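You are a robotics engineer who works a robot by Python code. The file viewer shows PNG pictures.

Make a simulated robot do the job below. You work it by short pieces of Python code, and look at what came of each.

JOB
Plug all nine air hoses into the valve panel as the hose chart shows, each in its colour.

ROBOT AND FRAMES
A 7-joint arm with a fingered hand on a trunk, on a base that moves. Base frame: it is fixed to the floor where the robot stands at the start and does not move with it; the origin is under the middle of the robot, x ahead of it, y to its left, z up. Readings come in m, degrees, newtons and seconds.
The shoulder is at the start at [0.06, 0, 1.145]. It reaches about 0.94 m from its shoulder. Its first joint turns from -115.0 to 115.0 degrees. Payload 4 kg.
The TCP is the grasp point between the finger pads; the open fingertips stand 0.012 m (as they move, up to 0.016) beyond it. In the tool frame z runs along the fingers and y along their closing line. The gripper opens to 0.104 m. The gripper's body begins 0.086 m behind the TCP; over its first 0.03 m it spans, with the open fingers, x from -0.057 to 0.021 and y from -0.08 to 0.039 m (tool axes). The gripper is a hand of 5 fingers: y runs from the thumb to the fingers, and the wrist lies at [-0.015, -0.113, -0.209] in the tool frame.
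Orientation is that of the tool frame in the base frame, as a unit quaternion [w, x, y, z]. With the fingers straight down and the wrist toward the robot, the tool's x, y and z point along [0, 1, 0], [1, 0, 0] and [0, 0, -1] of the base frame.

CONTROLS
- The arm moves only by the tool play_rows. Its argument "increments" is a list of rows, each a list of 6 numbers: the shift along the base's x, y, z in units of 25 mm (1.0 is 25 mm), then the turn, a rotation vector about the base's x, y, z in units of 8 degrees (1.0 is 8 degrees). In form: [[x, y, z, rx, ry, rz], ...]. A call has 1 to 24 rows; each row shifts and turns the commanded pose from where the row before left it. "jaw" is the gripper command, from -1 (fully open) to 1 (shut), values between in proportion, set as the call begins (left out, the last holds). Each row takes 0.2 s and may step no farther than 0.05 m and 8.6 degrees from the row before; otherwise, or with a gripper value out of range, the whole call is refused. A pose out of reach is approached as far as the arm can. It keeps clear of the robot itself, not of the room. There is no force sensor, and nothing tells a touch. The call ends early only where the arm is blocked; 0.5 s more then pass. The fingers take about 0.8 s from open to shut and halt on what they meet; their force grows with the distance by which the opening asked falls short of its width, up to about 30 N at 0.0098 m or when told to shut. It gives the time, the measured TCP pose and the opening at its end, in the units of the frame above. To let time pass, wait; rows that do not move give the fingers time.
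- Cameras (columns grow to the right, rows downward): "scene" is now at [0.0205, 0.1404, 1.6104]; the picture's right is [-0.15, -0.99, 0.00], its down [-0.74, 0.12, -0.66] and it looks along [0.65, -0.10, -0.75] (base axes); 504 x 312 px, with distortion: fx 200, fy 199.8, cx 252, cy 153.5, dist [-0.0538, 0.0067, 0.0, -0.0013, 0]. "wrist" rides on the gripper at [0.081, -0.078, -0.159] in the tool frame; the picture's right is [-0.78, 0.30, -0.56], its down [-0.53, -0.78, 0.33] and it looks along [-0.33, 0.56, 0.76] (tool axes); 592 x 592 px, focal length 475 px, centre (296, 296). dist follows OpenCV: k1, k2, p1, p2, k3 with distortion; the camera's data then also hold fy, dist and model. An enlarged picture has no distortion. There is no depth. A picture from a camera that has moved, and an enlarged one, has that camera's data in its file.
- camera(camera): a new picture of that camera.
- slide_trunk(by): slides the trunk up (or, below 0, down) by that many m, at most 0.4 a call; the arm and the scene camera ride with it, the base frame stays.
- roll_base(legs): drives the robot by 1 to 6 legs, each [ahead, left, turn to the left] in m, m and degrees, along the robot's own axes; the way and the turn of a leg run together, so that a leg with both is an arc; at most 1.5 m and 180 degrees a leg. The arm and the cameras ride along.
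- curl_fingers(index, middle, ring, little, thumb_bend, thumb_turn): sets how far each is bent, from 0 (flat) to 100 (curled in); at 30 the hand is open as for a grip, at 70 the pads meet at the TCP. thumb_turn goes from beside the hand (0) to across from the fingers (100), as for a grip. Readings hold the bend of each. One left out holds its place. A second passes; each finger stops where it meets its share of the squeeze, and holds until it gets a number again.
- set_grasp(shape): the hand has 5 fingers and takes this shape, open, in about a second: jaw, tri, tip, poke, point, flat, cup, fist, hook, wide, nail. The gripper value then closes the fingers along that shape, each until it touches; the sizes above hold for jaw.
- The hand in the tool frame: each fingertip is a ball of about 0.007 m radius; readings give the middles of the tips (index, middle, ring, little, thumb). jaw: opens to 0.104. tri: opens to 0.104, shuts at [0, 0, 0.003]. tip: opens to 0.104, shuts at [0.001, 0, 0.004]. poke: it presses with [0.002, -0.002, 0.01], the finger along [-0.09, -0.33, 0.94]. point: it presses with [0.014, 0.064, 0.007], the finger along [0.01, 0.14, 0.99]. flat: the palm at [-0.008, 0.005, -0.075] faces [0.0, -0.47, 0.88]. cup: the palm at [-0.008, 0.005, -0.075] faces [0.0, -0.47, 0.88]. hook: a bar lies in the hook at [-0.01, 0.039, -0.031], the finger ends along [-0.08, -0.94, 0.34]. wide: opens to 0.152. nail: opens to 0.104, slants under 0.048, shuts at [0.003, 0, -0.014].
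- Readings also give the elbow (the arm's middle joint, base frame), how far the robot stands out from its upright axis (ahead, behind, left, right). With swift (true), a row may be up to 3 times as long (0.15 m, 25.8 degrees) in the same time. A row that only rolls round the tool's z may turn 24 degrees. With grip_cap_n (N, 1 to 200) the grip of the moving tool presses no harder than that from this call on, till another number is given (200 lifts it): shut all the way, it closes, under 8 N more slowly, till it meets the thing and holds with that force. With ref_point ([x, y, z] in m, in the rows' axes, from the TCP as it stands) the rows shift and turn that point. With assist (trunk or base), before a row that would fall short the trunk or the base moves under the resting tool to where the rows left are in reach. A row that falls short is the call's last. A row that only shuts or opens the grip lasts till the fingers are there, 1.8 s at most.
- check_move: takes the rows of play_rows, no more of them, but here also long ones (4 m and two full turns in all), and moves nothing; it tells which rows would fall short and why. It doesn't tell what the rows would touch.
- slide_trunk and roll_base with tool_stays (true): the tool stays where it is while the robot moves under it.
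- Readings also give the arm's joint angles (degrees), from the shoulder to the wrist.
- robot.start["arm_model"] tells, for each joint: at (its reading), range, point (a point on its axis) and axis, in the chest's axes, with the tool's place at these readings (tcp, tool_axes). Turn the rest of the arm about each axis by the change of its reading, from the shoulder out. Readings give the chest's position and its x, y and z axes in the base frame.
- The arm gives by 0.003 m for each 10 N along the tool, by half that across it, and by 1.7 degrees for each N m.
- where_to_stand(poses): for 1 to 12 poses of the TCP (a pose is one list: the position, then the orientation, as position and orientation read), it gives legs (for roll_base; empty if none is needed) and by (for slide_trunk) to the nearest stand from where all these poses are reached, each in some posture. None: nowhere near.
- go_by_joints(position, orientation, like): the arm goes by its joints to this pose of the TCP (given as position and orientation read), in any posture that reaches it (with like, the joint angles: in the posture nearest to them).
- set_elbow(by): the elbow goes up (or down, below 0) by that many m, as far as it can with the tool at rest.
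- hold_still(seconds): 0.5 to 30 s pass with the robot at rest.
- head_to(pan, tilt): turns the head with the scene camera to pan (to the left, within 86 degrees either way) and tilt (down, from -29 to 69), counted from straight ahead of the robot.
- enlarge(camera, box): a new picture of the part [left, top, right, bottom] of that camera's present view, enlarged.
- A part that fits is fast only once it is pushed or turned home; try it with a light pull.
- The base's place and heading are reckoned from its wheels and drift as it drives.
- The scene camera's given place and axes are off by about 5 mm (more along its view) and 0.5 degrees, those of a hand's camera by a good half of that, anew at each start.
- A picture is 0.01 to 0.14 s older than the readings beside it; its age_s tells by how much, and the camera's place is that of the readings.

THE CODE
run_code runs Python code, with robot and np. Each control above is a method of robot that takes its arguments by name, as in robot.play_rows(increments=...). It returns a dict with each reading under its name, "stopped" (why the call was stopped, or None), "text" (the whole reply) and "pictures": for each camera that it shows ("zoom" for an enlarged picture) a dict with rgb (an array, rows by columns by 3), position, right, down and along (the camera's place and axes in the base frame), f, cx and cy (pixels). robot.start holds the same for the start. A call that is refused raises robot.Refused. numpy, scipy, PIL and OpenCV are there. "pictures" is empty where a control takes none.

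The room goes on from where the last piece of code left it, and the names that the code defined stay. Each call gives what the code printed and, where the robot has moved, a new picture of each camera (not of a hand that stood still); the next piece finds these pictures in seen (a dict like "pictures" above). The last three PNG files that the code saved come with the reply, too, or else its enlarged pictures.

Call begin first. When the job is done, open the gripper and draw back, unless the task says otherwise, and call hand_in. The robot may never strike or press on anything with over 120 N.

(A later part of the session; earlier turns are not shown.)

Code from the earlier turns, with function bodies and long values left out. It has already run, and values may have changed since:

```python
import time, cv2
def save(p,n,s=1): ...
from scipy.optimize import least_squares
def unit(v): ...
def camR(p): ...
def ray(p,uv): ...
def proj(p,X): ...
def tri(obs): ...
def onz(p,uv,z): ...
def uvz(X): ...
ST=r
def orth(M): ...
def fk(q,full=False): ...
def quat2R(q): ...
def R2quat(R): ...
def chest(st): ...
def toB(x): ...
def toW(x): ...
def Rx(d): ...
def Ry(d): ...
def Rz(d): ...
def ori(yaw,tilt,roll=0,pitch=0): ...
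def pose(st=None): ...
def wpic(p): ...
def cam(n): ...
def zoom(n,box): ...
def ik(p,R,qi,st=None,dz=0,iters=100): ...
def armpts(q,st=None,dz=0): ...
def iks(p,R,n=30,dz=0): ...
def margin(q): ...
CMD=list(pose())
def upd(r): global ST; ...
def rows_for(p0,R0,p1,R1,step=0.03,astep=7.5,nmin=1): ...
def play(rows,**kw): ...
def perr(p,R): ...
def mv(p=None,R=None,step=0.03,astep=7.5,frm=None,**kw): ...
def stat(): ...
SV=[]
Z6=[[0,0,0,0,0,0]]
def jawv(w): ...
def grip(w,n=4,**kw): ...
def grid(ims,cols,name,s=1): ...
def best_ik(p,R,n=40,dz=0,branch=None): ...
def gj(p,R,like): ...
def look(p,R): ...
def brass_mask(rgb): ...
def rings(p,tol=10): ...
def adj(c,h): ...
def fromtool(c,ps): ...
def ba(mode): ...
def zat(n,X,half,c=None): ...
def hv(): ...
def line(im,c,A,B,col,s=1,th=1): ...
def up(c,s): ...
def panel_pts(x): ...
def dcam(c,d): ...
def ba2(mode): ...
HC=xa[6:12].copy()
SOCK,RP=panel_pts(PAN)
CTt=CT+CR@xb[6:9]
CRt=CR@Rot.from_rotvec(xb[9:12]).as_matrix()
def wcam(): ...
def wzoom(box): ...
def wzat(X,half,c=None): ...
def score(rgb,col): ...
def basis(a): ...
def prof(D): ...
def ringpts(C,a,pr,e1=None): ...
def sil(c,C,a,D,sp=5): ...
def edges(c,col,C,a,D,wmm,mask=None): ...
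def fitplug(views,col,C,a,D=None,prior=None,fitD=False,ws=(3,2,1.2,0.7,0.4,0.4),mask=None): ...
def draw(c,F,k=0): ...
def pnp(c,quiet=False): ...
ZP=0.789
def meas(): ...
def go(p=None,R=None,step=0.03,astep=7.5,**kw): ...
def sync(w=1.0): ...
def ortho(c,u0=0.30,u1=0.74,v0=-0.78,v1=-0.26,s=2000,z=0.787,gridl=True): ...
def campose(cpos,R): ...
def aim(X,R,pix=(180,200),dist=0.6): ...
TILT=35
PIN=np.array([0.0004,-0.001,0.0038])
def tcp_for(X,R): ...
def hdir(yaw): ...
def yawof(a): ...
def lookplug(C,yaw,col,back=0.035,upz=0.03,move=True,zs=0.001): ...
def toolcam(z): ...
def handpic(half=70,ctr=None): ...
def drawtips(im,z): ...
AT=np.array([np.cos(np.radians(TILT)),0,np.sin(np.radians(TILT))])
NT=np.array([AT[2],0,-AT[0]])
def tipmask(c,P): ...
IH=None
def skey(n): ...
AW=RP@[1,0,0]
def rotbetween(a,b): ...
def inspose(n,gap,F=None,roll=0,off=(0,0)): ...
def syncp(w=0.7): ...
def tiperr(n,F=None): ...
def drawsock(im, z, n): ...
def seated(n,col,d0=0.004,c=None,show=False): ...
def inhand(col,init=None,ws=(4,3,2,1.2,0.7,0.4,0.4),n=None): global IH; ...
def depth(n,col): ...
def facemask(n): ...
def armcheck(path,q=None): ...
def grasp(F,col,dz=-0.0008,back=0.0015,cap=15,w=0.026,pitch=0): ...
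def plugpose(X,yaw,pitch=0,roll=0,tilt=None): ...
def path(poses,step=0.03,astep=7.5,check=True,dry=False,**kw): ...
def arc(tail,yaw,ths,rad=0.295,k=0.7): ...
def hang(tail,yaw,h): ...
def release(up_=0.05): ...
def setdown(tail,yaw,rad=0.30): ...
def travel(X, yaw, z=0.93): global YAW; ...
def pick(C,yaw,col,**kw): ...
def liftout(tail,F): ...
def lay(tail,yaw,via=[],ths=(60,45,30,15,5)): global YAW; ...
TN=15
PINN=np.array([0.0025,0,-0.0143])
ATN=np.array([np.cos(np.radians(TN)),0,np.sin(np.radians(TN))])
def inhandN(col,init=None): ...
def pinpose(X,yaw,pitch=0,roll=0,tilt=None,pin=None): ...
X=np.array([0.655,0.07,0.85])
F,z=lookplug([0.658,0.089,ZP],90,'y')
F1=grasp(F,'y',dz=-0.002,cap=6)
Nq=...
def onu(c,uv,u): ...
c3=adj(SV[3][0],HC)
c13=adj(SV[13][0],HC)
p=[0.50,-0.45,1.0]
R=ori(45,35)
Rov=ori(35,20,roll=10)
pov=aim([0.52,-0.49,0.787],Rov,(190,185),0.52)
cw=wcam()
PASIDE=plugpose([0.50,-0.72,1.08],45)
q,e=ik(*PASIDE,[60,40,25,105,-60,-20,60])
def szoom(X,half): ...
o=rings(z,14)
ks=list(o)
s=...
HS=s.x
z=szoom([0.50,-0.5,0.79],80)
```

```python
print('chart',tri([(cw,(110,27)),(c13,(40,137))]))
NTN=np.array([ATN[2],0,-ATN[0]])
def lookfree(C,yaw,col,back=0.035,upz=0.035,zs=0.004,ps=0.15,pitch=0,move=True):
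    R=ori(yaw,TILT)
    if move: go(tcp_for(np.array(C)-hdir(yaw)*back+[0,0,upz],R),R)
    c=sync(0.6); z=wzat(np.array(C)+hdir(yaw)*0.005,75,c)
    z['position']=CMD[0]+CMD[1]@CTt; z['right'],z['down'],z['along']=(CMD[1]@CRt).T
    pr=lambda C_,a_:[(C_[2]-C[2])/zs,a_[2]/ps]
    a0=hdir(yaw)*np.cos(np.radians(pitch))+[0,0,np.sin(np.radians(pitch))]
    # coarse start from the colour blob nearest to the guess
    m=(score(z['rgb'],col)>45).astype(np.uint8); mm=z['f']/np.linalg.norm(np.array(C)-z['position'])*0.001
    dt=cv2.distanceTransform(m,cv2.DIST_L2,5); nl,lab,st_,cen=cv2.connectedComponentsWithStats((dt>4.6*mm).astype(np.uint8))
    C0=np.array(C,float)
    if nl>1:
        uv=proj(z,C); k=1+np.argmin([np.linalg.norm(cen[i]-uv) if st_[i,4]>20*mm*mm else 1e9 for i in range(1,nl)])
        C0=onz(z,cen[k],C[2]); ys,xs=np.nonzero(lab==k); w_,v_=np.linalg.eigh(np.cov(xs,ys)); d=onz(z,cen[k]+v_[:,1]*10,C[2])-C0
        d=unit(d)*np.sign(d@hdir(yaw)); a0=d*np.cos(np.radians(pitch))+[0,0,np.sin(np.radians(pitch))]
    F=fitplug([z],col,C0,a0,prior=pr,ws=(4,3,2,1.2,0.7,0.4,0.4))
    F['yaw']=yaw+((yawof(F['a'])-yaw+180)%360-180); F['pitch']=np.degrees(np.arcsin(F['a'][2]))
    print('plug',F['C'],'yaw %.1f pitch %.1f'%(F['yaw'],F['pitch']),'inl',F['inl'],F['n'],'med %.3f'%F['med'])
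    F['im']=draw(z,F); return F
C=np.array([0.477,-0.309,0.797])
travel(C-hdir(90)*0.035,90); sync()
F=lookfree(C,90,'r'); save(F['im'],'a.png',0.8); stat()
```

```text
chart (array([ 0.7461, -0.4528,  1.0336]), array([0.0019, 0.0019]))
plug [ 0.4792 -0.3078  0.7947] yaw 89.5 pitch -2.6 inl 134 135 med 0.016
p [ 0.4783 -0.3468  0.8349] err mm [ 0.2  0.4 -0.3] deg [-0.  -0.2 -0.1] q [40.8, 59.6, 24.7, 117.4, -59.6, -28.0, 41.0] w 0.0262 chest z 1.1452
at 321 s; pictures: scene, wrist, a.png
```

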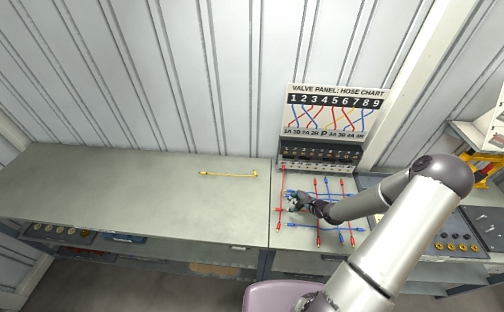

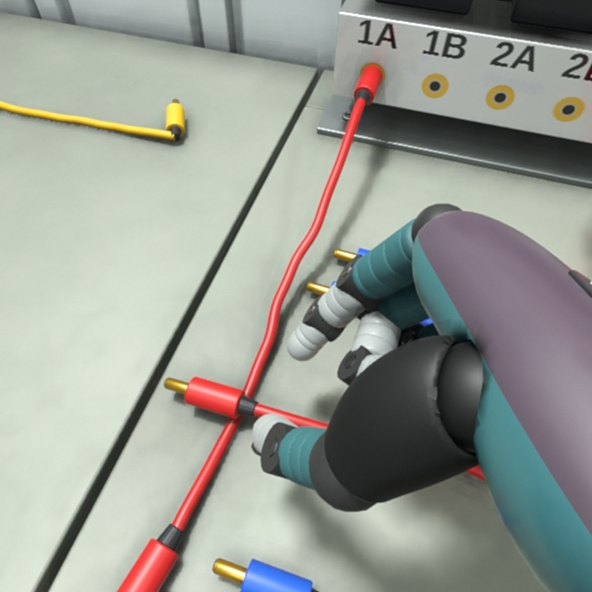

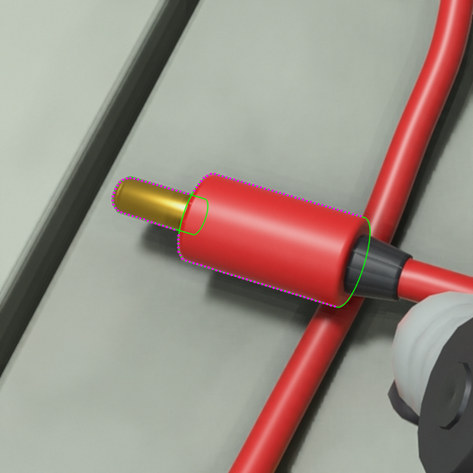

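```python
def graspN(F,col,dz=-0.0005,back=0.0015):
    upd(robot.set_grasp(shape='nail')); grip(0.026,n=3)
    R=ori(F['yaw'],TN); G=F['C']-F['a']*back
    go(G+[0,0,0.02]-R@PINN,R); go(G+[0,0,dz]-R@PINN,R,step=0.007)
    r=upd(robot.play_rows(increments=Z6*5,jaw=1,grip_cap_n=5))
    return inhandN(col,(PINN+ATN*back,ATN))
N1=graspN(F,'r',back=-0.001)
go(CMD[0]+[0,-0.004,0.032],step=0.008); N2=inhandN('r',(N1['C'],N1['a']))
grid([N1['im'],N2['im']],2,'a.png',0.7); stat()
def arcN(tail,yaw,ths,rad=0.295,k=1.0):
    return [pinpose(np.array(tail)+rad*(hdir(yaw)*np.cos(np.radians(t))+np.array([0,0,np.sin(np.radians(t))])),yaw,pitch=k*t) for t in ths]
def hangN(tail,yaw,h): return pinpose(np.array(tail)+hdir(yaw)*0.04+[0,0,h],yaw,pitch=65)
tl=np.array([0.495,-0.60,ZP])
P=arcN(tl,90,(15,30,45,60))+[hangN(tl+[0,0.06,0],90,0.33),hangN(tl+[0,0.06,0],90,0.39),hangN([0.46,-0.235,ZP],90,0.38),hangN([0.46,-0.235,ZP],90,0.33)]+arcN([0.46,-0.235,ZP],90,(60,40,20),0.30)
path(P,dry=True); armcheck(P)
```

```text
nail fwd 0.9 side -1.5 up 1.5 pitch -2.8 side -1.2 inl 150/156 w 0.0085
nail fwd 1.0 side -1.3 up 1.2 pitch -1.1 side -0.8 inl 148/154 w 0.0085
p [ 0.4799 -0.3087  0.8098] err mm [ 0.7  0.9 -1.9] deg [ 0.  -0.1  0. ] q [8.1, 53.2, 8.3, 121.0, -16.3, -31.7, 16.7] w 0.0085 chest z 1.1436
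every row is in reach
fingertips at the last pose, as now bent (base frame): [[0.305, 0.362, 0.889], [0.32, 0.329, 0.919], [0.33, 0.313, 0.915], [0.338, 0.304, 0.913], [0.289, 0.344, 0.891]] 17
[ 0.495 -0.31   0.852] [ 31.  54.  25. 119. -42. -25.  32.] 0.0
[ 0.495 -0.336  0.925] [ 64.  63.  53. 117. -98.  -9.  77.] 0.0
[ 0.495 -0.38   0.988] [  64.   53.   42.  112. -114.  -38.  105.] 0.0
[ 0.495 -0.439  1.038] [  68.   55.   38.  103. -119.  -57.  119.] 0.0
[ 0.495 -0.486  1.114] [  72.   50.   39.   97. -121.  -68.  132.] 0.0
[ 0.495 -0.486  1.174] [  73.   42.   41.   97. -119.  -71.  138.] 0.0
[ 0.46  -0.181  1.164] [ 57.  33.  63. 129. -69. -40. 101.] 0.0
[ 0.46  -0.181  1.114] [ 51.  42.  56. 129. -66. -42.  88.] 0.0
[ 0.46  -0.072  1.043] [ 24.  52.  48. 126. -35. -45.  59.] 0.0
[0.46  0.005 0.972] [ -4.  49.  36. 117.  -5. -37.  40.] 0.0
[0.46  0.053 0.878] [-32.  53.  17. 104.  25. -29.  19.] 0.0
at 333 s; pictures: scene, wrist, a.png
```

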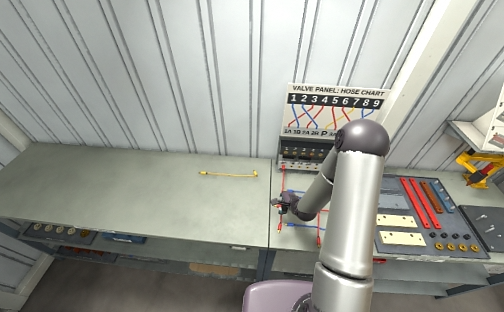

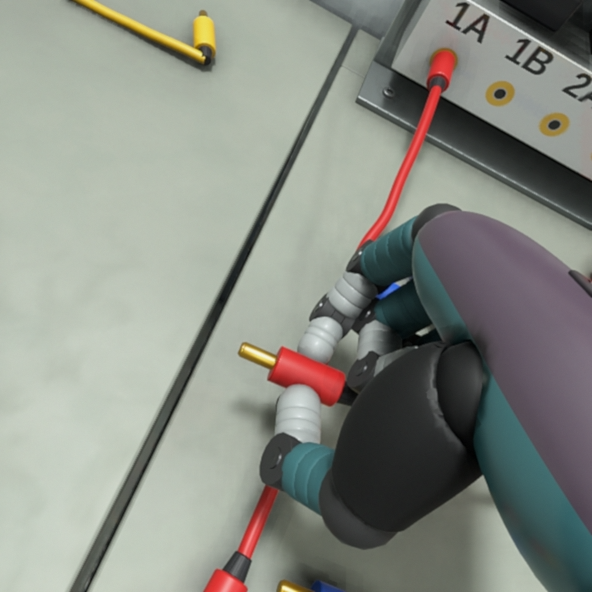

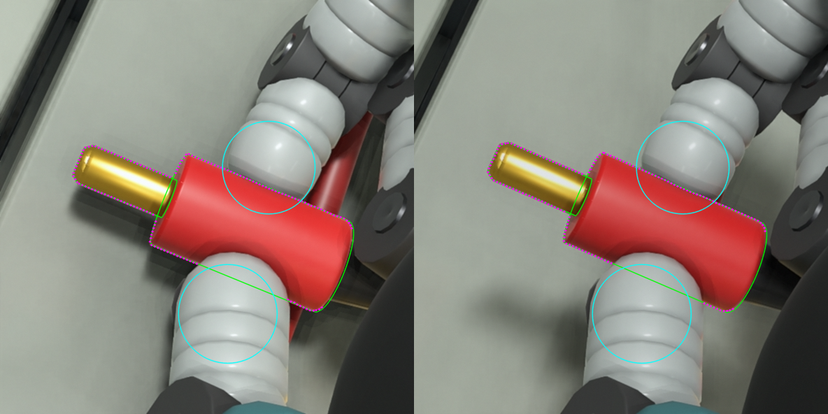

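```python
def held(): return 0.003<ST['grip_width']<0.0125
def parkN(tl,yaw,dst,drag=0.07):
    dst=np.array([dst[0],dst[1],ZP]); tl=np.array([tl[0],tl[1],ZP]); d=hdir(yaw)
    path(arcN(tl,yaw,(15,30,45,60))+[hangN(tl+d*0.06,yaw,0.33),hangN(tl+d*0.06,yaw,0.385)],step=0.025)
    if not held(): print('LOST'); return False
    path([hangN(dst,90,0.375)],step=0.025); upd(robot.hold_still(seconds=0.7))
    if not held(): print('LOST'); return False
    X=dst+[0,0.30+drag,0]
    path([hangN(dst,90,0.33)]+arcN(dst,90,(60,40,20),0.305)+[pinpose(X+[0,0,0.03],90,pitch=3)],step=0.025)
    if not held(): print('LOST'); return False
    go(*pinpose(X+[0,0,0.003],90,pitch=-2),step=0.01)
    grip(0.026,n=3); go(CMD[0]+[0,0,0.015],step=0.008); go(CMD[0]+[0,0,0.08])
    upd(robot.set_grasp(shape='tip')); grip(0.026,n=3)
    return True
print(parkN([0.495,-0.60],90,[0.44,-0.235])); stat(); YAW=90
def overview(left=True,s=1300):
    global YAW
    travel(np.array([0.50,-0.72,0]),45,z=1.05); sync()
    if left:
        z=szoom([0.52,-0.27,0.79],130); save(ortho(z,v0=-0.75,v1=0.2,s=s),'a.png')
    else:
        z=szoom([0.52,-0.5,0.79],80); save(ortho(z,s=1600),'a.png')
    return z
z=overview()
```

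```text
True
p [0.4415 0.1329 0.8709] err mm [ 1.5 -2.9 -1.6] deg [ 0.  -0.1 -0.1] q [-54.3, 57.3, 5.9, 81.6, 104.7, -29.4, -54.9] w 0.0256 chest z 1.1462
at 365 s; pictures: scene, wrist, a.png
```

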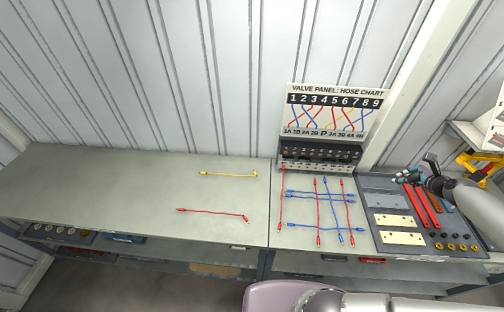

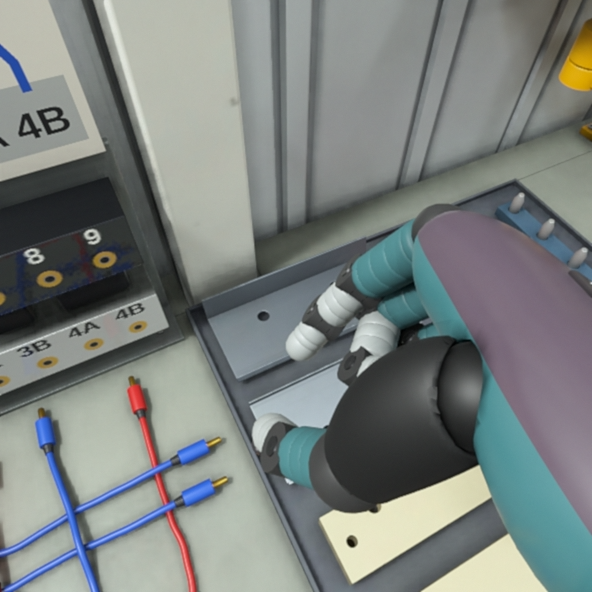

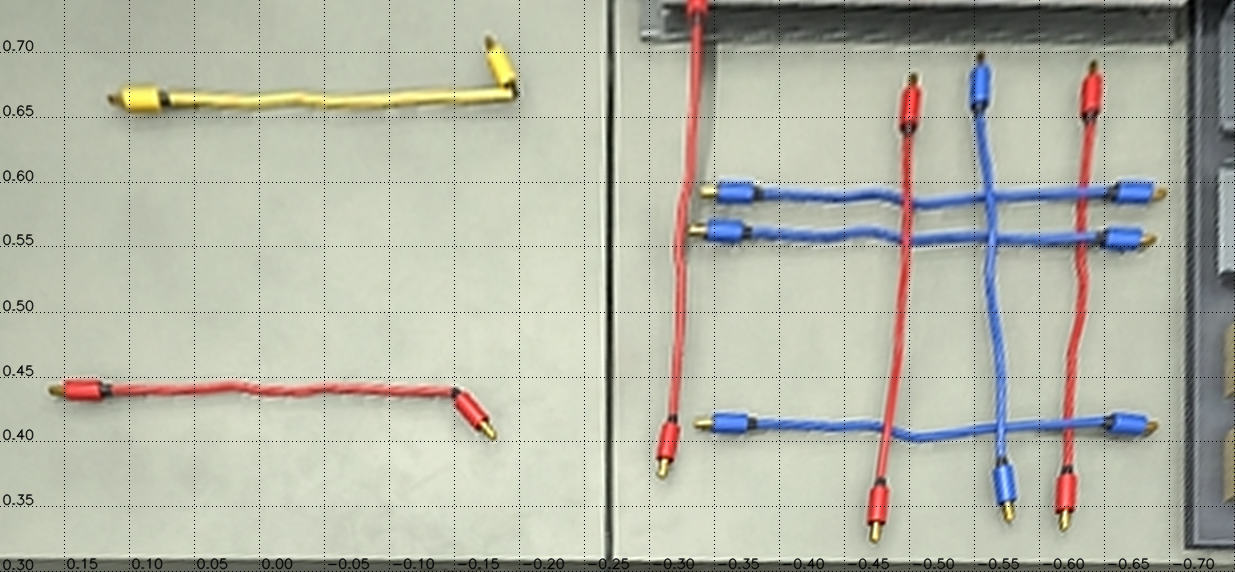

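```python
print(ST['joint angles'],toW(ST['elbow']))
C=np.array([0.401,-0.313,0.790])
travel(np.array([0.50,-0.42,0]),100,z=0.97); stat()
travel(C-hdir(170)*0.035,170); sync(); stat()
F=lookfree(C,170,'r',zs=0.002); save(F['im'],'a.png',0.8); stat()
```

```text
[95.1, 51.2, 63.4, 97.8, -27.7, 16.9, 21.7] [ 0.0223 -0.6469  1.3633]
p [ 0.5017 -0.4214  0.9709] err mm [ 0.3  0.9 -2. ] deg [ 0.1  0.1 -0.3] q [78.5, 71.0, 73.7, 107.7, -36.9, 28.6, -1.9] w 0.0269 chest z 1.1455
p [ 0.4394 -0.318   0.9334] err mm [-0.  -0.6 -0.3] deg [-0.   0.1  0. ] q [51.2, 87.2, 80.3, 86.8, -36.5, 78.2, -43.1] w 0.0269 chest z 1.1367
plug [ 0.3996 -0.3148  0.7894] yaw 169.1 pitch -0.6 inl 144 145 med 0.013
p [ 0.437  -0.3188  0.826 ] err mm [-0.3 -0.  -1.1] deg [-0.   0.1  0. ] q [49.1, 95.5, 71.4, 82.5, -41.1, 72.4, -50.9] w 0.0269 chest z 1.1368
at 372 s; pictures: scene, wrist, a.png
```

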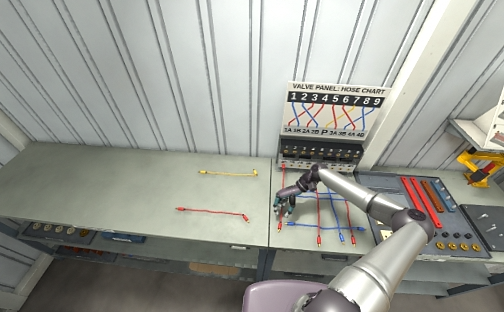

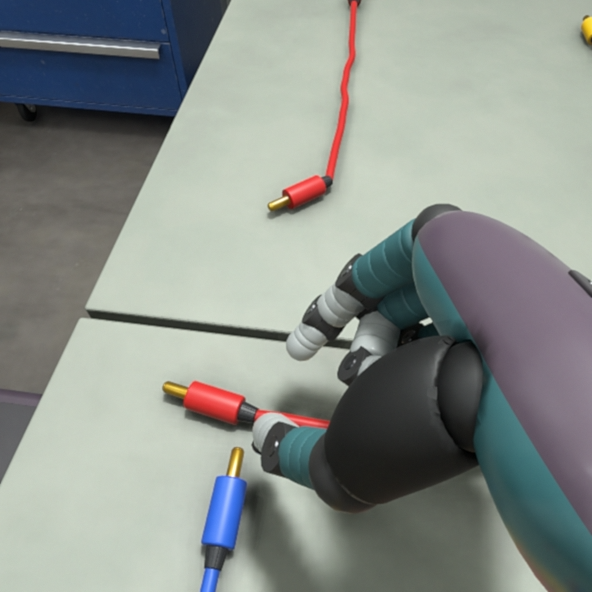

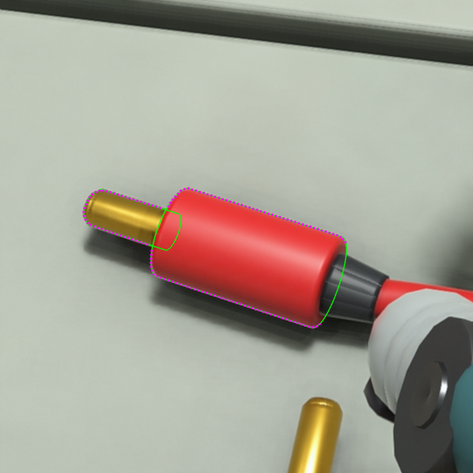

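```python
def swing(C,yaw0,n,side=1):
    S=SOCK[skey(n)]; v0,v1=C[1],S[1]; y1=0
    pts=[(C[0]+0.003,0.83,0.0,0.0),(0.425,0.90,0.1,0.12),(0.47,0.965,0.3,0.38),(0.53,0.99,0.55,0.68),(0.59,0.975,0.8,0.92),(0.635,0.945,1,1)]
    return [plugpose([u,v0+(v1-v0)*fv,z],yaw0*(1-fy)) for u,z,fv,fy in pts]
F1=grasp(F,'r',dz=-0.0003)
go(CMD[0]+[0.001,0,0.016],step=0.008); F2=inhand('r',(IH['C'],IH['a']))
SW=swing(F['C'],F['yaw'],'3'); path(SW,dry=True); armcheck(SW)
grid([F1['im'],F2['im']],2,'a.png',0.7)
```

```text
inhand fwd 3.3 side -1.6 up 1.9 | pitch -3.3 side -12.6 | inl 118/142 med 0.030 w 0.0096
inhand fwd 1.9 side -2.2 up -0.7 | pitch -1.3 side -10.9 | inl 127/143 med 0.024 w 0.0068
every row is in reach
fingertips at the last pose, as now bent (base frame): [[0.751, 0.137, 0.945], [0.711, 0.115, 0.991], [0.699, 0.104, 0.986], [0.688, 0.095, 0.984], [0.733, 0.152, 0.944]] 13
[ 0.405 -0.314  0.833] [ 53.  93.  70.  91. -41.  68. -49.] 0.0
[ 0.428 -0.325  0.903] [ 62.  86.  74.  99. -37.  57. -34.] 0.0
[ 0.472 -0.347  0.968] [ 74.  65.  72. 116. -34.  21.   0.] 0.0
[ 0.529 -0.372  0.993] [ 34.  26.  31. 127.  10. -19.  25.] 0.0
[ 0.588 -0.396  0.978] [ -5.  33.   5. 113.  84. -37.   1.] 0.0
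[ 0.632 -0.415  0.948] [ -6.  44.   5.  98.  97. -45.  -3.] 0.0
at 378 s; pictures: scene, wrist, a.png
```

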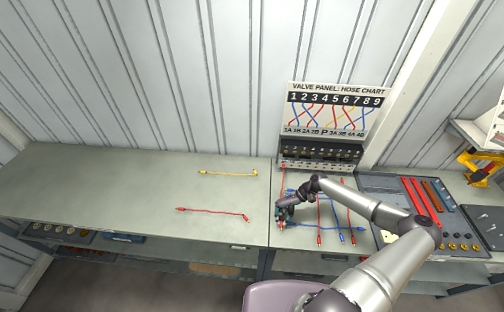

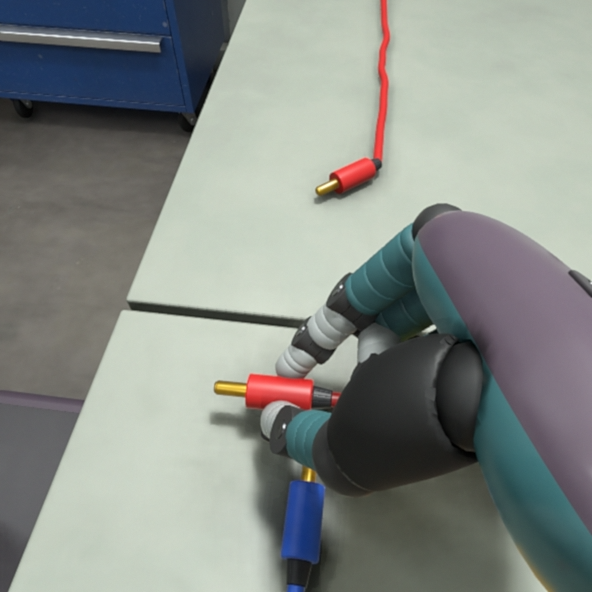

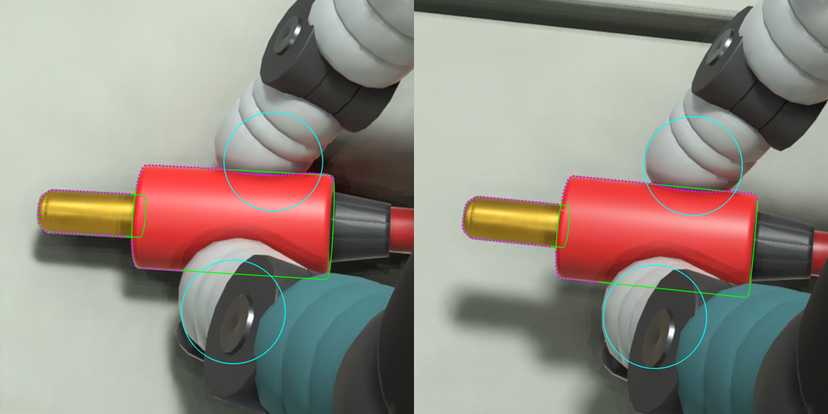

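```python
ims=[]
path(SW[:3],step=0.02,astep=6); Fq=inhand('r',(IH['C'],IH['a'])); ims.append(Fq['im']); stat()
if held() and Fq['up']>-2.5:
    path(SW[3:],step=0.02,astep=6); Fq=inhand('r',(IH['C'],IH['a'])); ims.append(Fq['im']); stat(); YAW=0
grid(ims,2,'a.png',0.7)
save(zat('scene',[0.55,-0.38,0.88],70),'b.png',1.5)
```

```text
inhand fwd 0.6 side -1.9 up -2.9 | pitch 4.4 side -21.2 | inl 124/156 med 0.048 w 0.0070
p [ 0.4716 -0.3466  0.9661] err mm [-0.   0.  -1.8] deg [-0.3  0.3 -0.1] q [72.7, 65.4, 70.1, 116.1, -33.1, 19.6, -1.9] w 0.007 chest z 1.1476
at 381 s; pictures: scene, wrist, a.png, b.png
```

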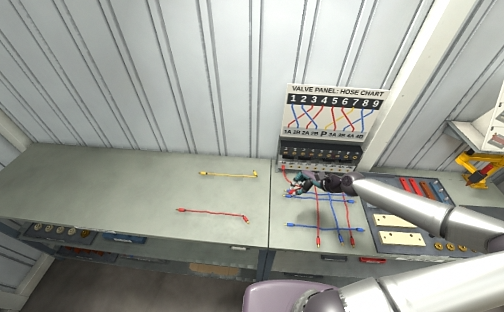

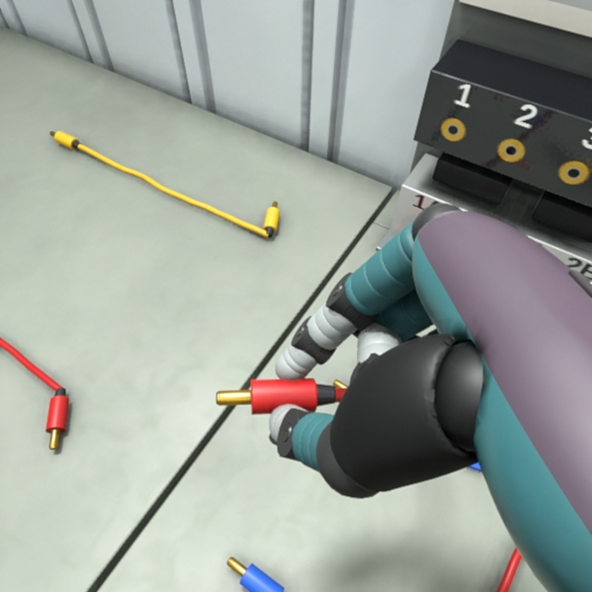

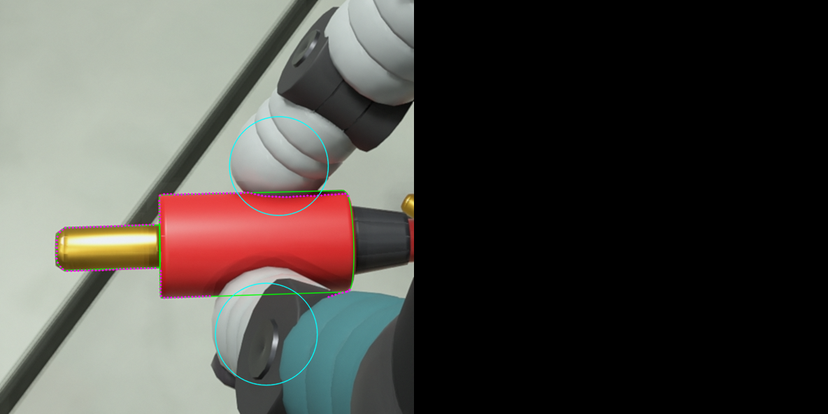

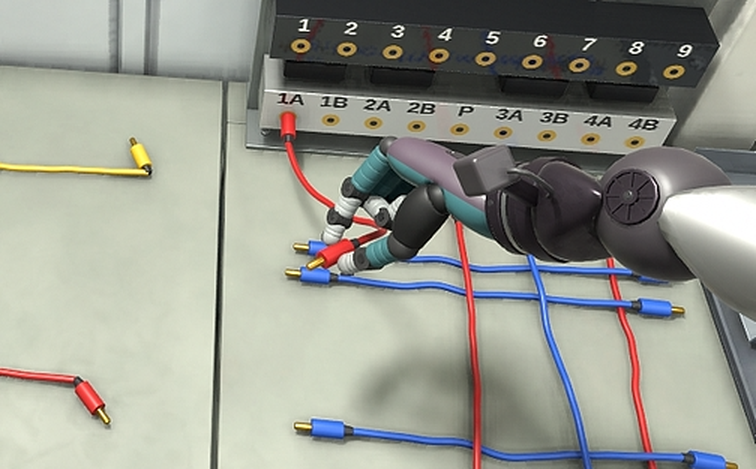

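```python
c=cam('scene'); z1=zat('scene',[0.50,-0.37,0.95],42,c)
go(*plugpose([0.465,-0.335,0.955],160),astep=6); print(ST['grip_width'])
z2=zat('scene',[0.50,-0.35,0.93],42); z3=handpic()
grid([z1,z2],1,'b.png',1.6); save(z3,'a.png',0.7)
```

```text
0.0
at 384 s; pictures: scene, wrist, b.png, a.png
```

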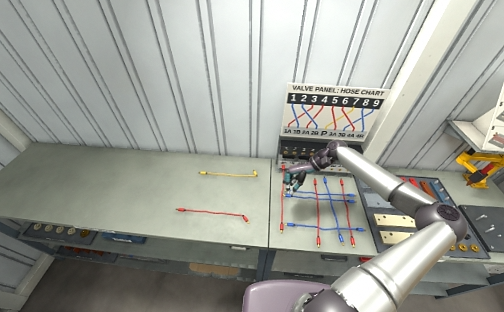

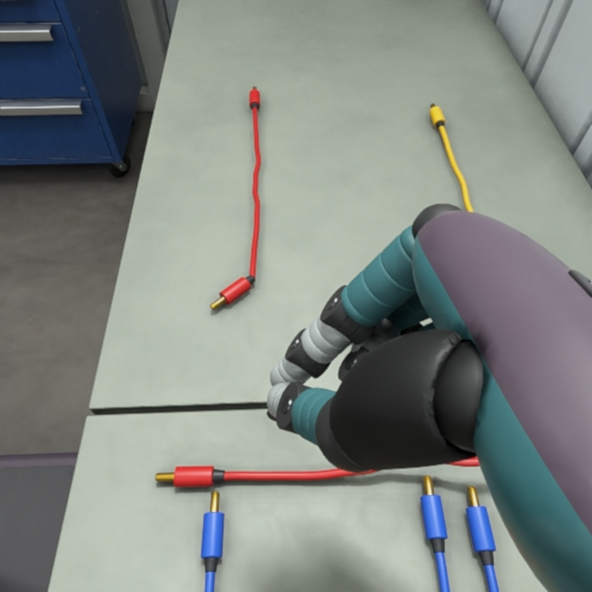

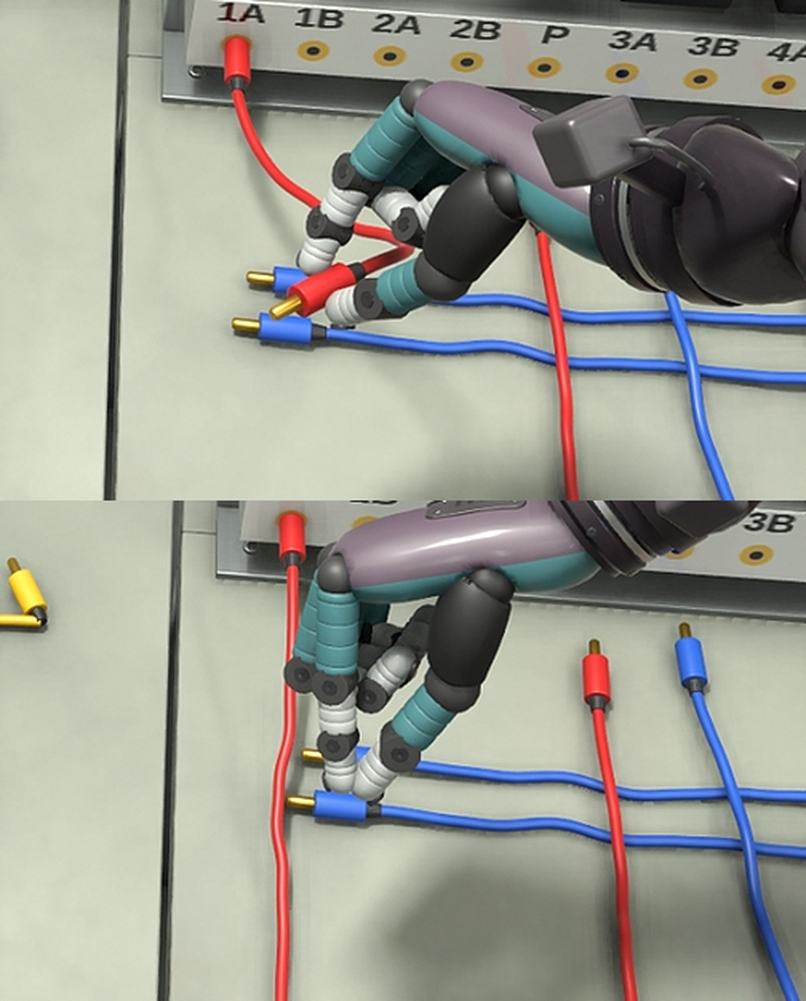

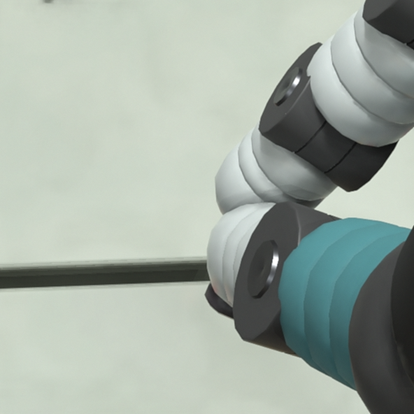

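```python
from scipy.special import ellipe, ellipk
_al=np.linspace(0.5,130,260); _m=np.sin(np.radians(_al)/2)**2; _r=2*ellipe(_m)/ellipk(_m)-1
def alpha(r): return float(np.interp(r,_r[::-1],_al[::-1]))
LH=0.262
def grasp(F,col,dz=0.0003,back=0.0015,cap=7,w=0.024,pitch=0,n=5):
    C=F['C']; yaw=F['yaw']; R=ori(yaw,TILT,pitch=pitch); G=C-F['a']*back
    grip(w,n=2)
    go(tcp_for(G+[0,0,0.012],R),R); sync(0.5); go(tcp_for(G+[0,0,dz],R),R,step=0.006)
    r=upd(robot.play_rows(increments=Z6*n,jaw=1,grip_cap_n=cap))
    return inhand(col,(PIN+AT*back-NT*dz*0.5,AT))
grip(0.026,n=3); YAW=160
C=np.array([0.400,-0.322,ZP])
F=lookfree(C,178,'r',zs=0.002); assert F['inl']>100
F1=grasp(F,'r'); print(ST['fingertips'][0],ST['fingertips'][4])
go(CMD[0]+[0.001,0,0.016],step=0.008); F2=inhand('r',(IH['C'],IH['a'])); print(ST['fingertips'][0],ST['fingertips'][4])
P0=SOCK[skey('1A')]-AW*0.035
def elas(P0,az,r,dz,sgn=1):
    ch=r*LH; el=np.arcsin(np.clip(dz/ch,-1,1)); X=P0+ch*np.cos(el)*hdir(az)+[0,0,dz]
    de=np.degrees(np.arccos(np.clip(np.cos(np.radians(alpha(r)))/np.cos(el),-1,1))); yaw=az-sgn*de
    return X+hdir(yaw)*0.0205,yaw
T=[elas(P0,az,r,-0.02) for az,r in[(176,0.985),(170,0.95),(160,0.9),(148,0.82),(135,0.73),(122,0.64),(110,0.56)]]
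print([(X.round(3).tolist(),round(y)) for X,y in T]); TP=[plugpose(X,y) for X,y in T]; path(TP,dry=True)
grid([F1['im'],F2['im']],2,'a.png',0.6)
```

```text
plug [ 0.3994 -0.3229  0.7893] yaw 178.6 pitch -0.6 inl 144 145 med 0.014
inhand fwd 0.8 side 0.0 up -0.7 | pitch -0.5 side -1.6 | inl 123/139 med 0.026 w 0.0064
[0.0008, 0.0111, 0.0039] [0.0007, -0.0126, 0.0031]
inhand fwd 1.0 side 0.3 up -1.5 | pitch 3.1 side -2.1 | inl 126/140 med 0.022 w 0.0063
[0.0008, 0.0111, 0.0039] [0.0007, -0.0126, 0.0031]
[([0.399, -0.306, 0.817], 163), ([0.414, -0.275, 0.817], 145), ([0.443, -0.232, 0.817], 124), ([0.49, -0.196, 0.817], 99), ([0.546, -0.175, 0.817], 74), ([0.6, -0.173, 0.817], 51), ([0.643, -0.183, 0.817], 30)]
every row is in reach
fingertips at the last pose, as now bent (base frame): [[0.6, 0.313, 0.816], [0.576, 0.278, 0.858], [0.568, 0.261, 0.855], [0.564, 0.249, 0.854], [0.577, 0.318, 0.817]] 12
at 393 s; pictures: scene, wrist, a.png
```

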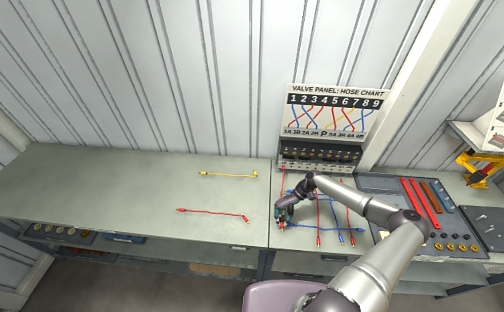

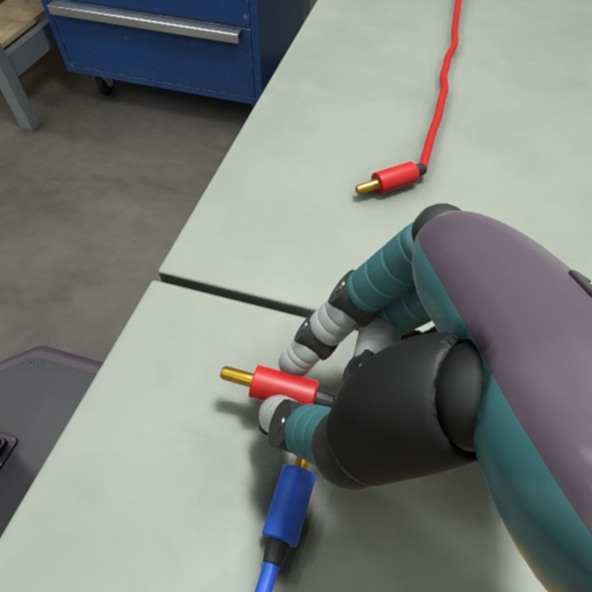

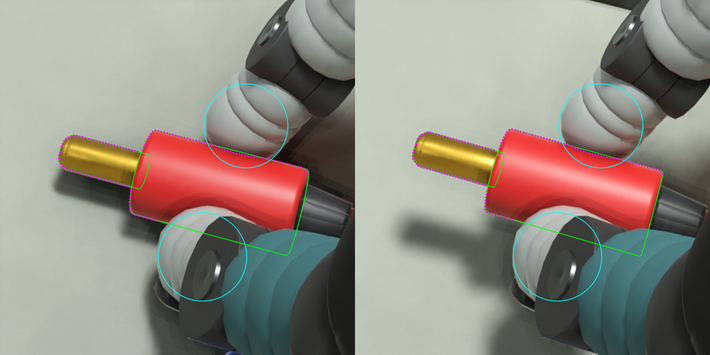

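```python
ims=[]; done=0
for k,(pp,RR) in enumerate(TP):
    go(pp,RR,step=0.02,astep=6); done=k
    if not held(): print('lost'); break
    Fq=inhand('r',(IH['C'],IH['a']),ws=(2,1.2,0.7,0.4))
    if k in(2,4,6): ims.append(zat('scene',[0.56,-0.27,0.82],60))
    if Fq['up']<-3: break
print(done,ST['t']); stat()
if ims: grid(ims,2,'b.png',1.2)
```

```text
inhand fwd 1.3 side 0.5 up -1.3 | pitch 1.6 side -1.2 | inl 130/138 med 0.026 w 0.0089
inhand fwd 1.3 side 0.2 up -1.3 | pitch 5.0 side -1.0 | inl 127/141 med 0.029 w 0.0103
inhand fwd 1.4 side 0.2 up -1.3 | pitch 5.7 side -0.3 | inl 127/141 med 0.025 w 0.0103
inhand fwd 1.5 side 0.2 up -1.5 | pitch 6.2 side 0.1 | inl 129/142 med 0.022 w 0.0103
inhand fwd 1.6 side 0.2 up -1.6 | pitch 6.2 side 0.4 | inl 130/142 med 0.019 w 0.0103
inhand fwd 1.6 side 0.3 up -1.6 | pitch 6.5 side 0.5 | inl 129/142 med 0.022 w 0.0103
inhand fwd 1.7 side 0.4 up -1.9 | pitch 7.0 side 0.2 | inl 124/140 med 0.043 w 0.0104
6 403.9
p [ 0.6408 -0.1835  0.819 ] err mm [-0.6  1.4 -1.1] deg [-0.3  0.4 -0. ] q [-7.5, 69.9, 28.8, 87.9, 63.5, -55.3, 3.6] w 0.0104 chest z 1.1473
at 404 s; pictures: scene, wrist, b.png
```

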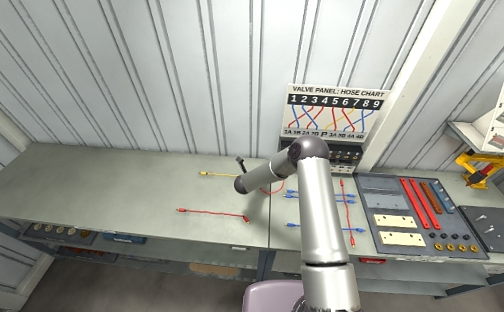

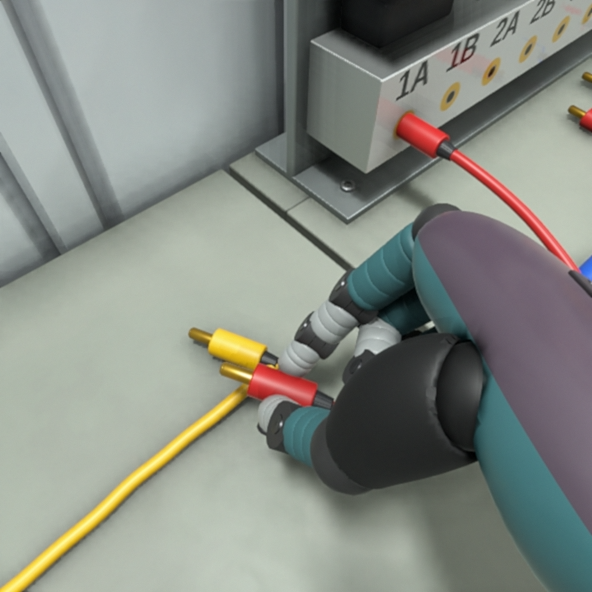

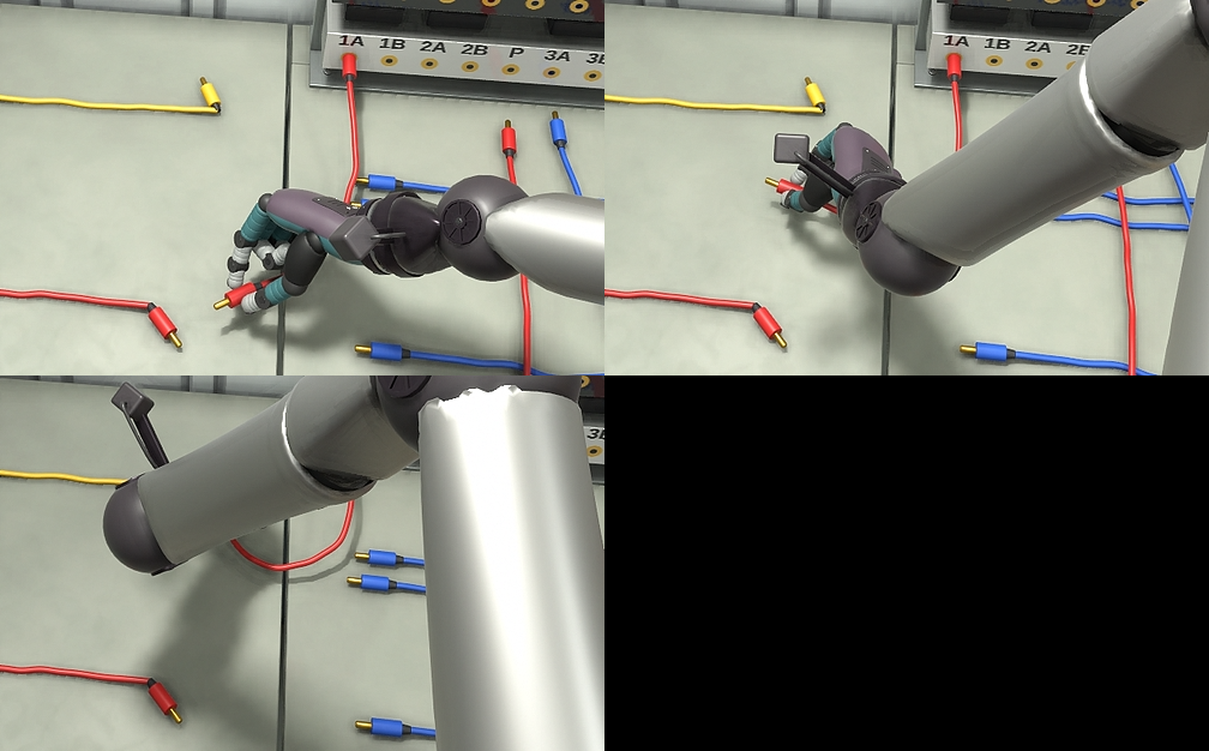

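```python
T=[elas(P0,az,r,-0.02) for az,r in[(122,0.66),(135,0.78),(146,0.88),(155,0.95),(160,0.985)]]
for X,y in T: go(*plugpose(X,y),step=0.02,astep=6)
Fq=inhand('r',(IH['C'],IH['a']),ws=(2,1.2,0.7,0.4)); z1=zat('scene',[0.56,-0.27,0.82],60)
X=T[-1][0].copy(); X[2]=ZP+0.004; go(*plugpose(X,T[-1][1]),step=0.008); release(0.09); YAW=T[-1][1]
z=overview()
```

```text
inhand fwd 1.3 side 0.4 up -2.2 | pitch 2.5 side -3.0 | inl 127/143 med 0.026 w 0.0092
at 423 s; pictures: scene, wrist, a.png
```

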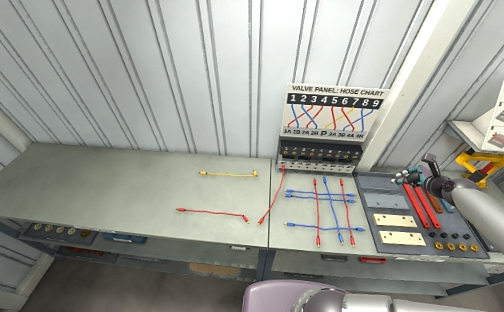

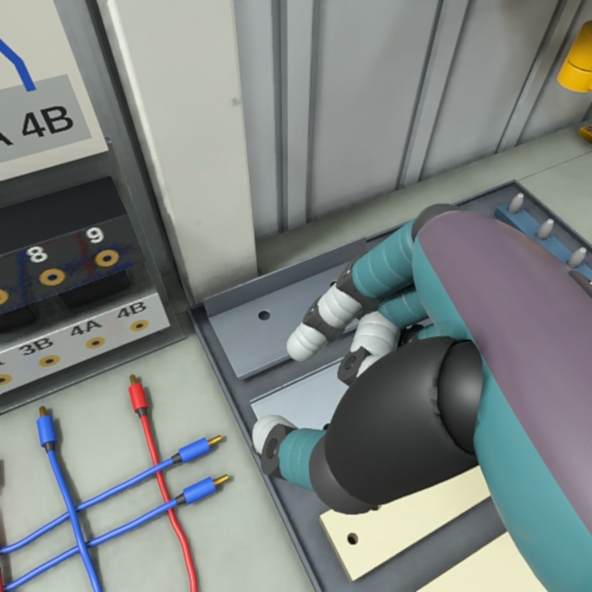

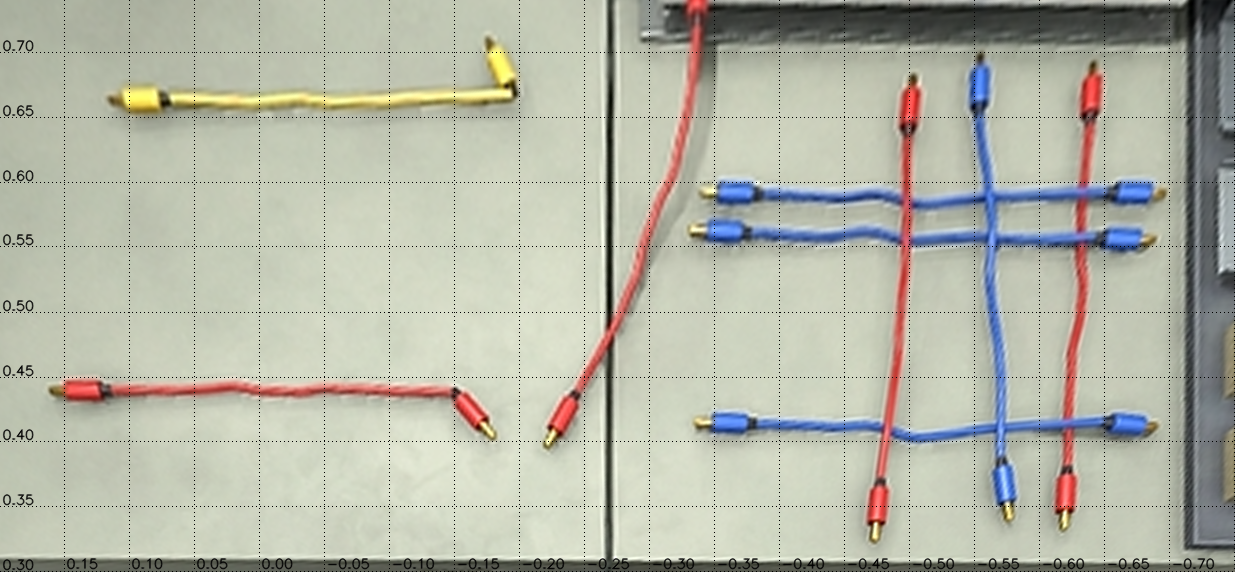

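```python
def setbranch(p,R,like):
    q,e=ik(p,R,like); assert e<2e-3,(q,e); gj(p,R,q); sync()
def pickT(C,yaw,col,z=0.93,**kw):
    C=np.array([C[0],C[1],C[2] if len(C)>2 else ZP])
    if ST['shape']!='tip': upd(robot.set_grasp(shape='tip'))
    if not 0.02<ST['grip_width']<0.03: grip(0.025,n=3)
    travel(C-hdir(yaw)*0.035,yaw,z=z); sync()
    F=lookfree(C,yaw,col,zs=0.002)
    if not(F['inl']>0.8*F['n'] and F['inl']>70 and abs(F['C'][2]-C[2])<0.004): save(F['im'],'a.png'); raise Exception('bad fit')
    F1=grasp(F,col,**kw)
    go(CMD[0]-hdir(F['yaw'])*0.002+[0,0,0.016],step=0.008); F2=inhand(col,(IH['C'],IH['a']),ws=(2,1.2,0.7,0.4))
    return F,F2
def cone(tail,pts,k=1.05):
    return [plugpose(np.array([tail[0],tail[1],ZP])+r*(hdir(az)*np.cos(np.radians(el))+np.array([0,0,np.sin(np.radians(el))])),az,pitch=min(72,k*el)) for az,el,r in pts]
def hangT(X,yaw,h,pitch=72): return plugpose(np.array([X[0],X[1],ZP+h])+hdir(yaw)*0.03,yaw,pitch=pitch)
setbranch(*plugpose([0.56,-0.5,0.97],0),[5,35,10,115,75,-45,10]); YAW=0
F,F2=pickT([0.656,-0.502],-4,'r'); grid([F['im'],F2['im']],2,'a.png',0.5)
tl=[0.347,-0.473]
P=cone(tl,[(-3,12,0.305),(8,25,0.305),(30,40,0.305),(55,55,0.315),(75,65,0.33)])+[hangT([0.44,-0.36],90,0.385),hangT([0.52,-0.24],90,0.375)]+[hangT([0.52,-0.24],90,0.335)]+cone([0.52,-0.24],[(90,62,0.34),(90,42,0.338),(90,22,0.335),(90,6,0.335)])
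path(P,dry=True); armcheck(P)
```

```text
plug [ 0.6531 -0.4995  0.7881] yaw -5.0 pitch 0.3 inl 145 145 med 0.014
inhand fwd 2.2 side -0.7 up -0.8 | pitch 0.7 side -2.5 | inl 121/137 med 0.035 w 0.0068
inhand fwd 2.0 side -0.5 up -1.9 | pitch 2.1 side -1.9 | inl 129/140 med 0.030 w 0.0058
every row is in reach
fingertips at the last pose, as now bent (base frame): [[0.316, 0.438, 0.823], [0.338, 0.395, 0.862], [0.349, 0.381, 0.856], [0.356, 0.371, 0.853], [0.299, 0.421, 0.824]] 20
[ 0.642 -0.489  0.855] [  2.  62.   5.  97.  62. -48.  37.] 0.0
[ 0.617 -0.436  0.919] [  0.  55.   5. 112.  40. -60.  59.] 0.0
[ 0.547 -0.359  0.986] [  2.  51.   5. 131.   9. -82.  78.] 0.0
[ 0.449 -0.329  1.046] [  10.   52.   -6.  141.  -33. -106.   89.] 0.0
[ 0.383 -0.342  1.087] [  20.   52.  -15.  138.  -70. -115.   94.] 0.0
[ 0.441 -0.334  1.173] [  16.   37.  -14.  125.  -72. -107.  121.] 0.0
[ 0.521 -0.214  1.163] [  3.  41.  -3. 117. -54. -92. 120.] 0.0
[ 0.521 -0.214  1.123] [  3.  48.  -3. 115. -54. -95. 116.] 0.0
[ 0.521 -0.084  1.088] [-11.  50.   4. 113. -40. -83. 105.] 0.0
[0.521 0.007 1.015] [-24.  51.   3. 108. -30. -61.  92.] 0.0
[0.521 0.067 0.916] [-37.  58.  -1.  98. -18. -41.  78.] 0.0
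[0.521 0.09  0.827] [-48.  67.  -8.  87.  -5. -26.  68.] 0.0
at 436 s; pictures: scene, wrist, a.png
```

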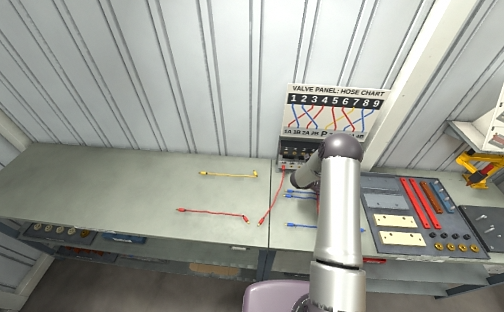

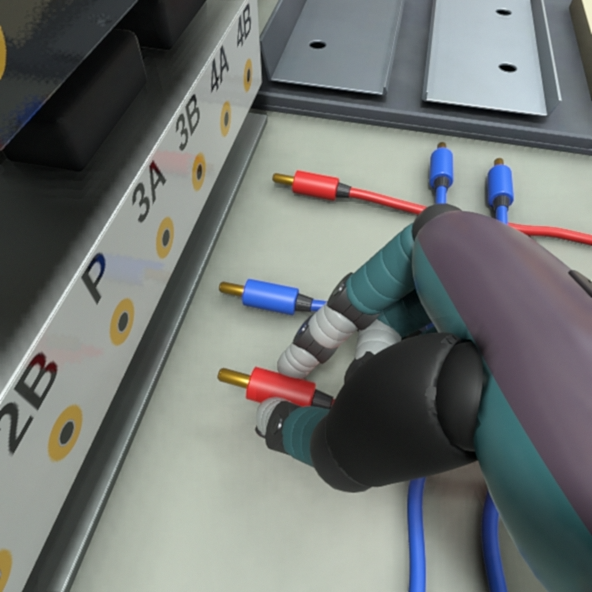

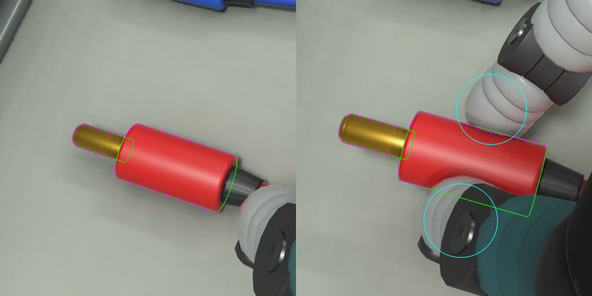

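```python
def putT(X,yaw,up_=0.05):
    X=np.array([X[0],X[1],ZP]); go(*plugpose(X+[0,0,0.025],yaw),step=0.02); go(*plugpose(X+[0,0,0.004],yaw),step=0.008); release(up_)
def coneN(tail,pts,k=1.0):
    return [pinpose(np.array([tail[0],tail[1],ZP])+r*(hdir(az)*np.cos(np.radians(el))+np.array([0,0,np.sin(np.radians(el))])),az,pitch=min(65,k*el)) for az,el,r in pts]
def layN(dst):
    global YAW
    dst=np.array([dst[0],dst[1],ZP])
    path([hangN(dst,90,0.375)],step=0.025); upd(robot.hold_still(seconds=0.7))
    if not held(): print('LOST'); return False
    path([hangN(dst,90,0.337)]+coneN(dst,[(90,64,0.342),(90,44,0.34),(90,24,0.338),(90,6,0.338)]),step=0.025); YAW=90
    if not held(): print('LOST'); return False
    go(*pinpose(dst+[0,0.338,0.003],90,pitch=-2),step=0.01)
    grip(0.026,n=3); go(CMD[0]+[0,0,0.015],step=0.008); go(CMD[0]+[0,0,0.08])
    upd(robot.set_grasp(shape='tip')); grip(0.026,n=3); return True
tl=np.array([0.347,-0.473,ZP])
X=tl+0.305*hdir(14); putT(X,14,0.03); YAW=14
F=lookfree(np.r_[X[:2],ZP],14,'r',zs=0.002); assert F['inl']>100
go(CMD[0]+[-0.01,0,0.03])
N1=graspN(F,'r'); go(CMD[0]+[-0.002,0,0.024],step=0.008); N2=inhandN('r',(N1['C'],N1['a']))
P=coneN(tl,[(18,15,0.305),(32,30,0.305),(55,45,0.31),(75,60,0.325)])+[hangN([0.44,-0.38,ZP],90,0.385)]
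path(P,dry=True); save(N2['im'],'a.png',0.5)
```

```text
plug [ 0.645  -0.3992  0.7882] yaw 13.5 pitch -2.2 inl 141 141 med 0.015
nail fwd 1.2 side -0.7 up 1.3 pitch -2.1 side -0.8 inl 149/154 w 0.0099
nail fwd 1.2 side -0.7 up 1.1 pitch 1.8 side -0.9 inl 147/153 w 0.0096
every row is in reach
fingertips at the last pose, as now bent (base frame): [[0.559, 0.071, 1.174], [0.578, 0.03, 1.169], [0.583, 0.022, 1.155], [0.588, 0.015, 1.145], [0.544, 0.051, 1.175]] 9
at 454 s; pictures: scene, wrist, a.png
```

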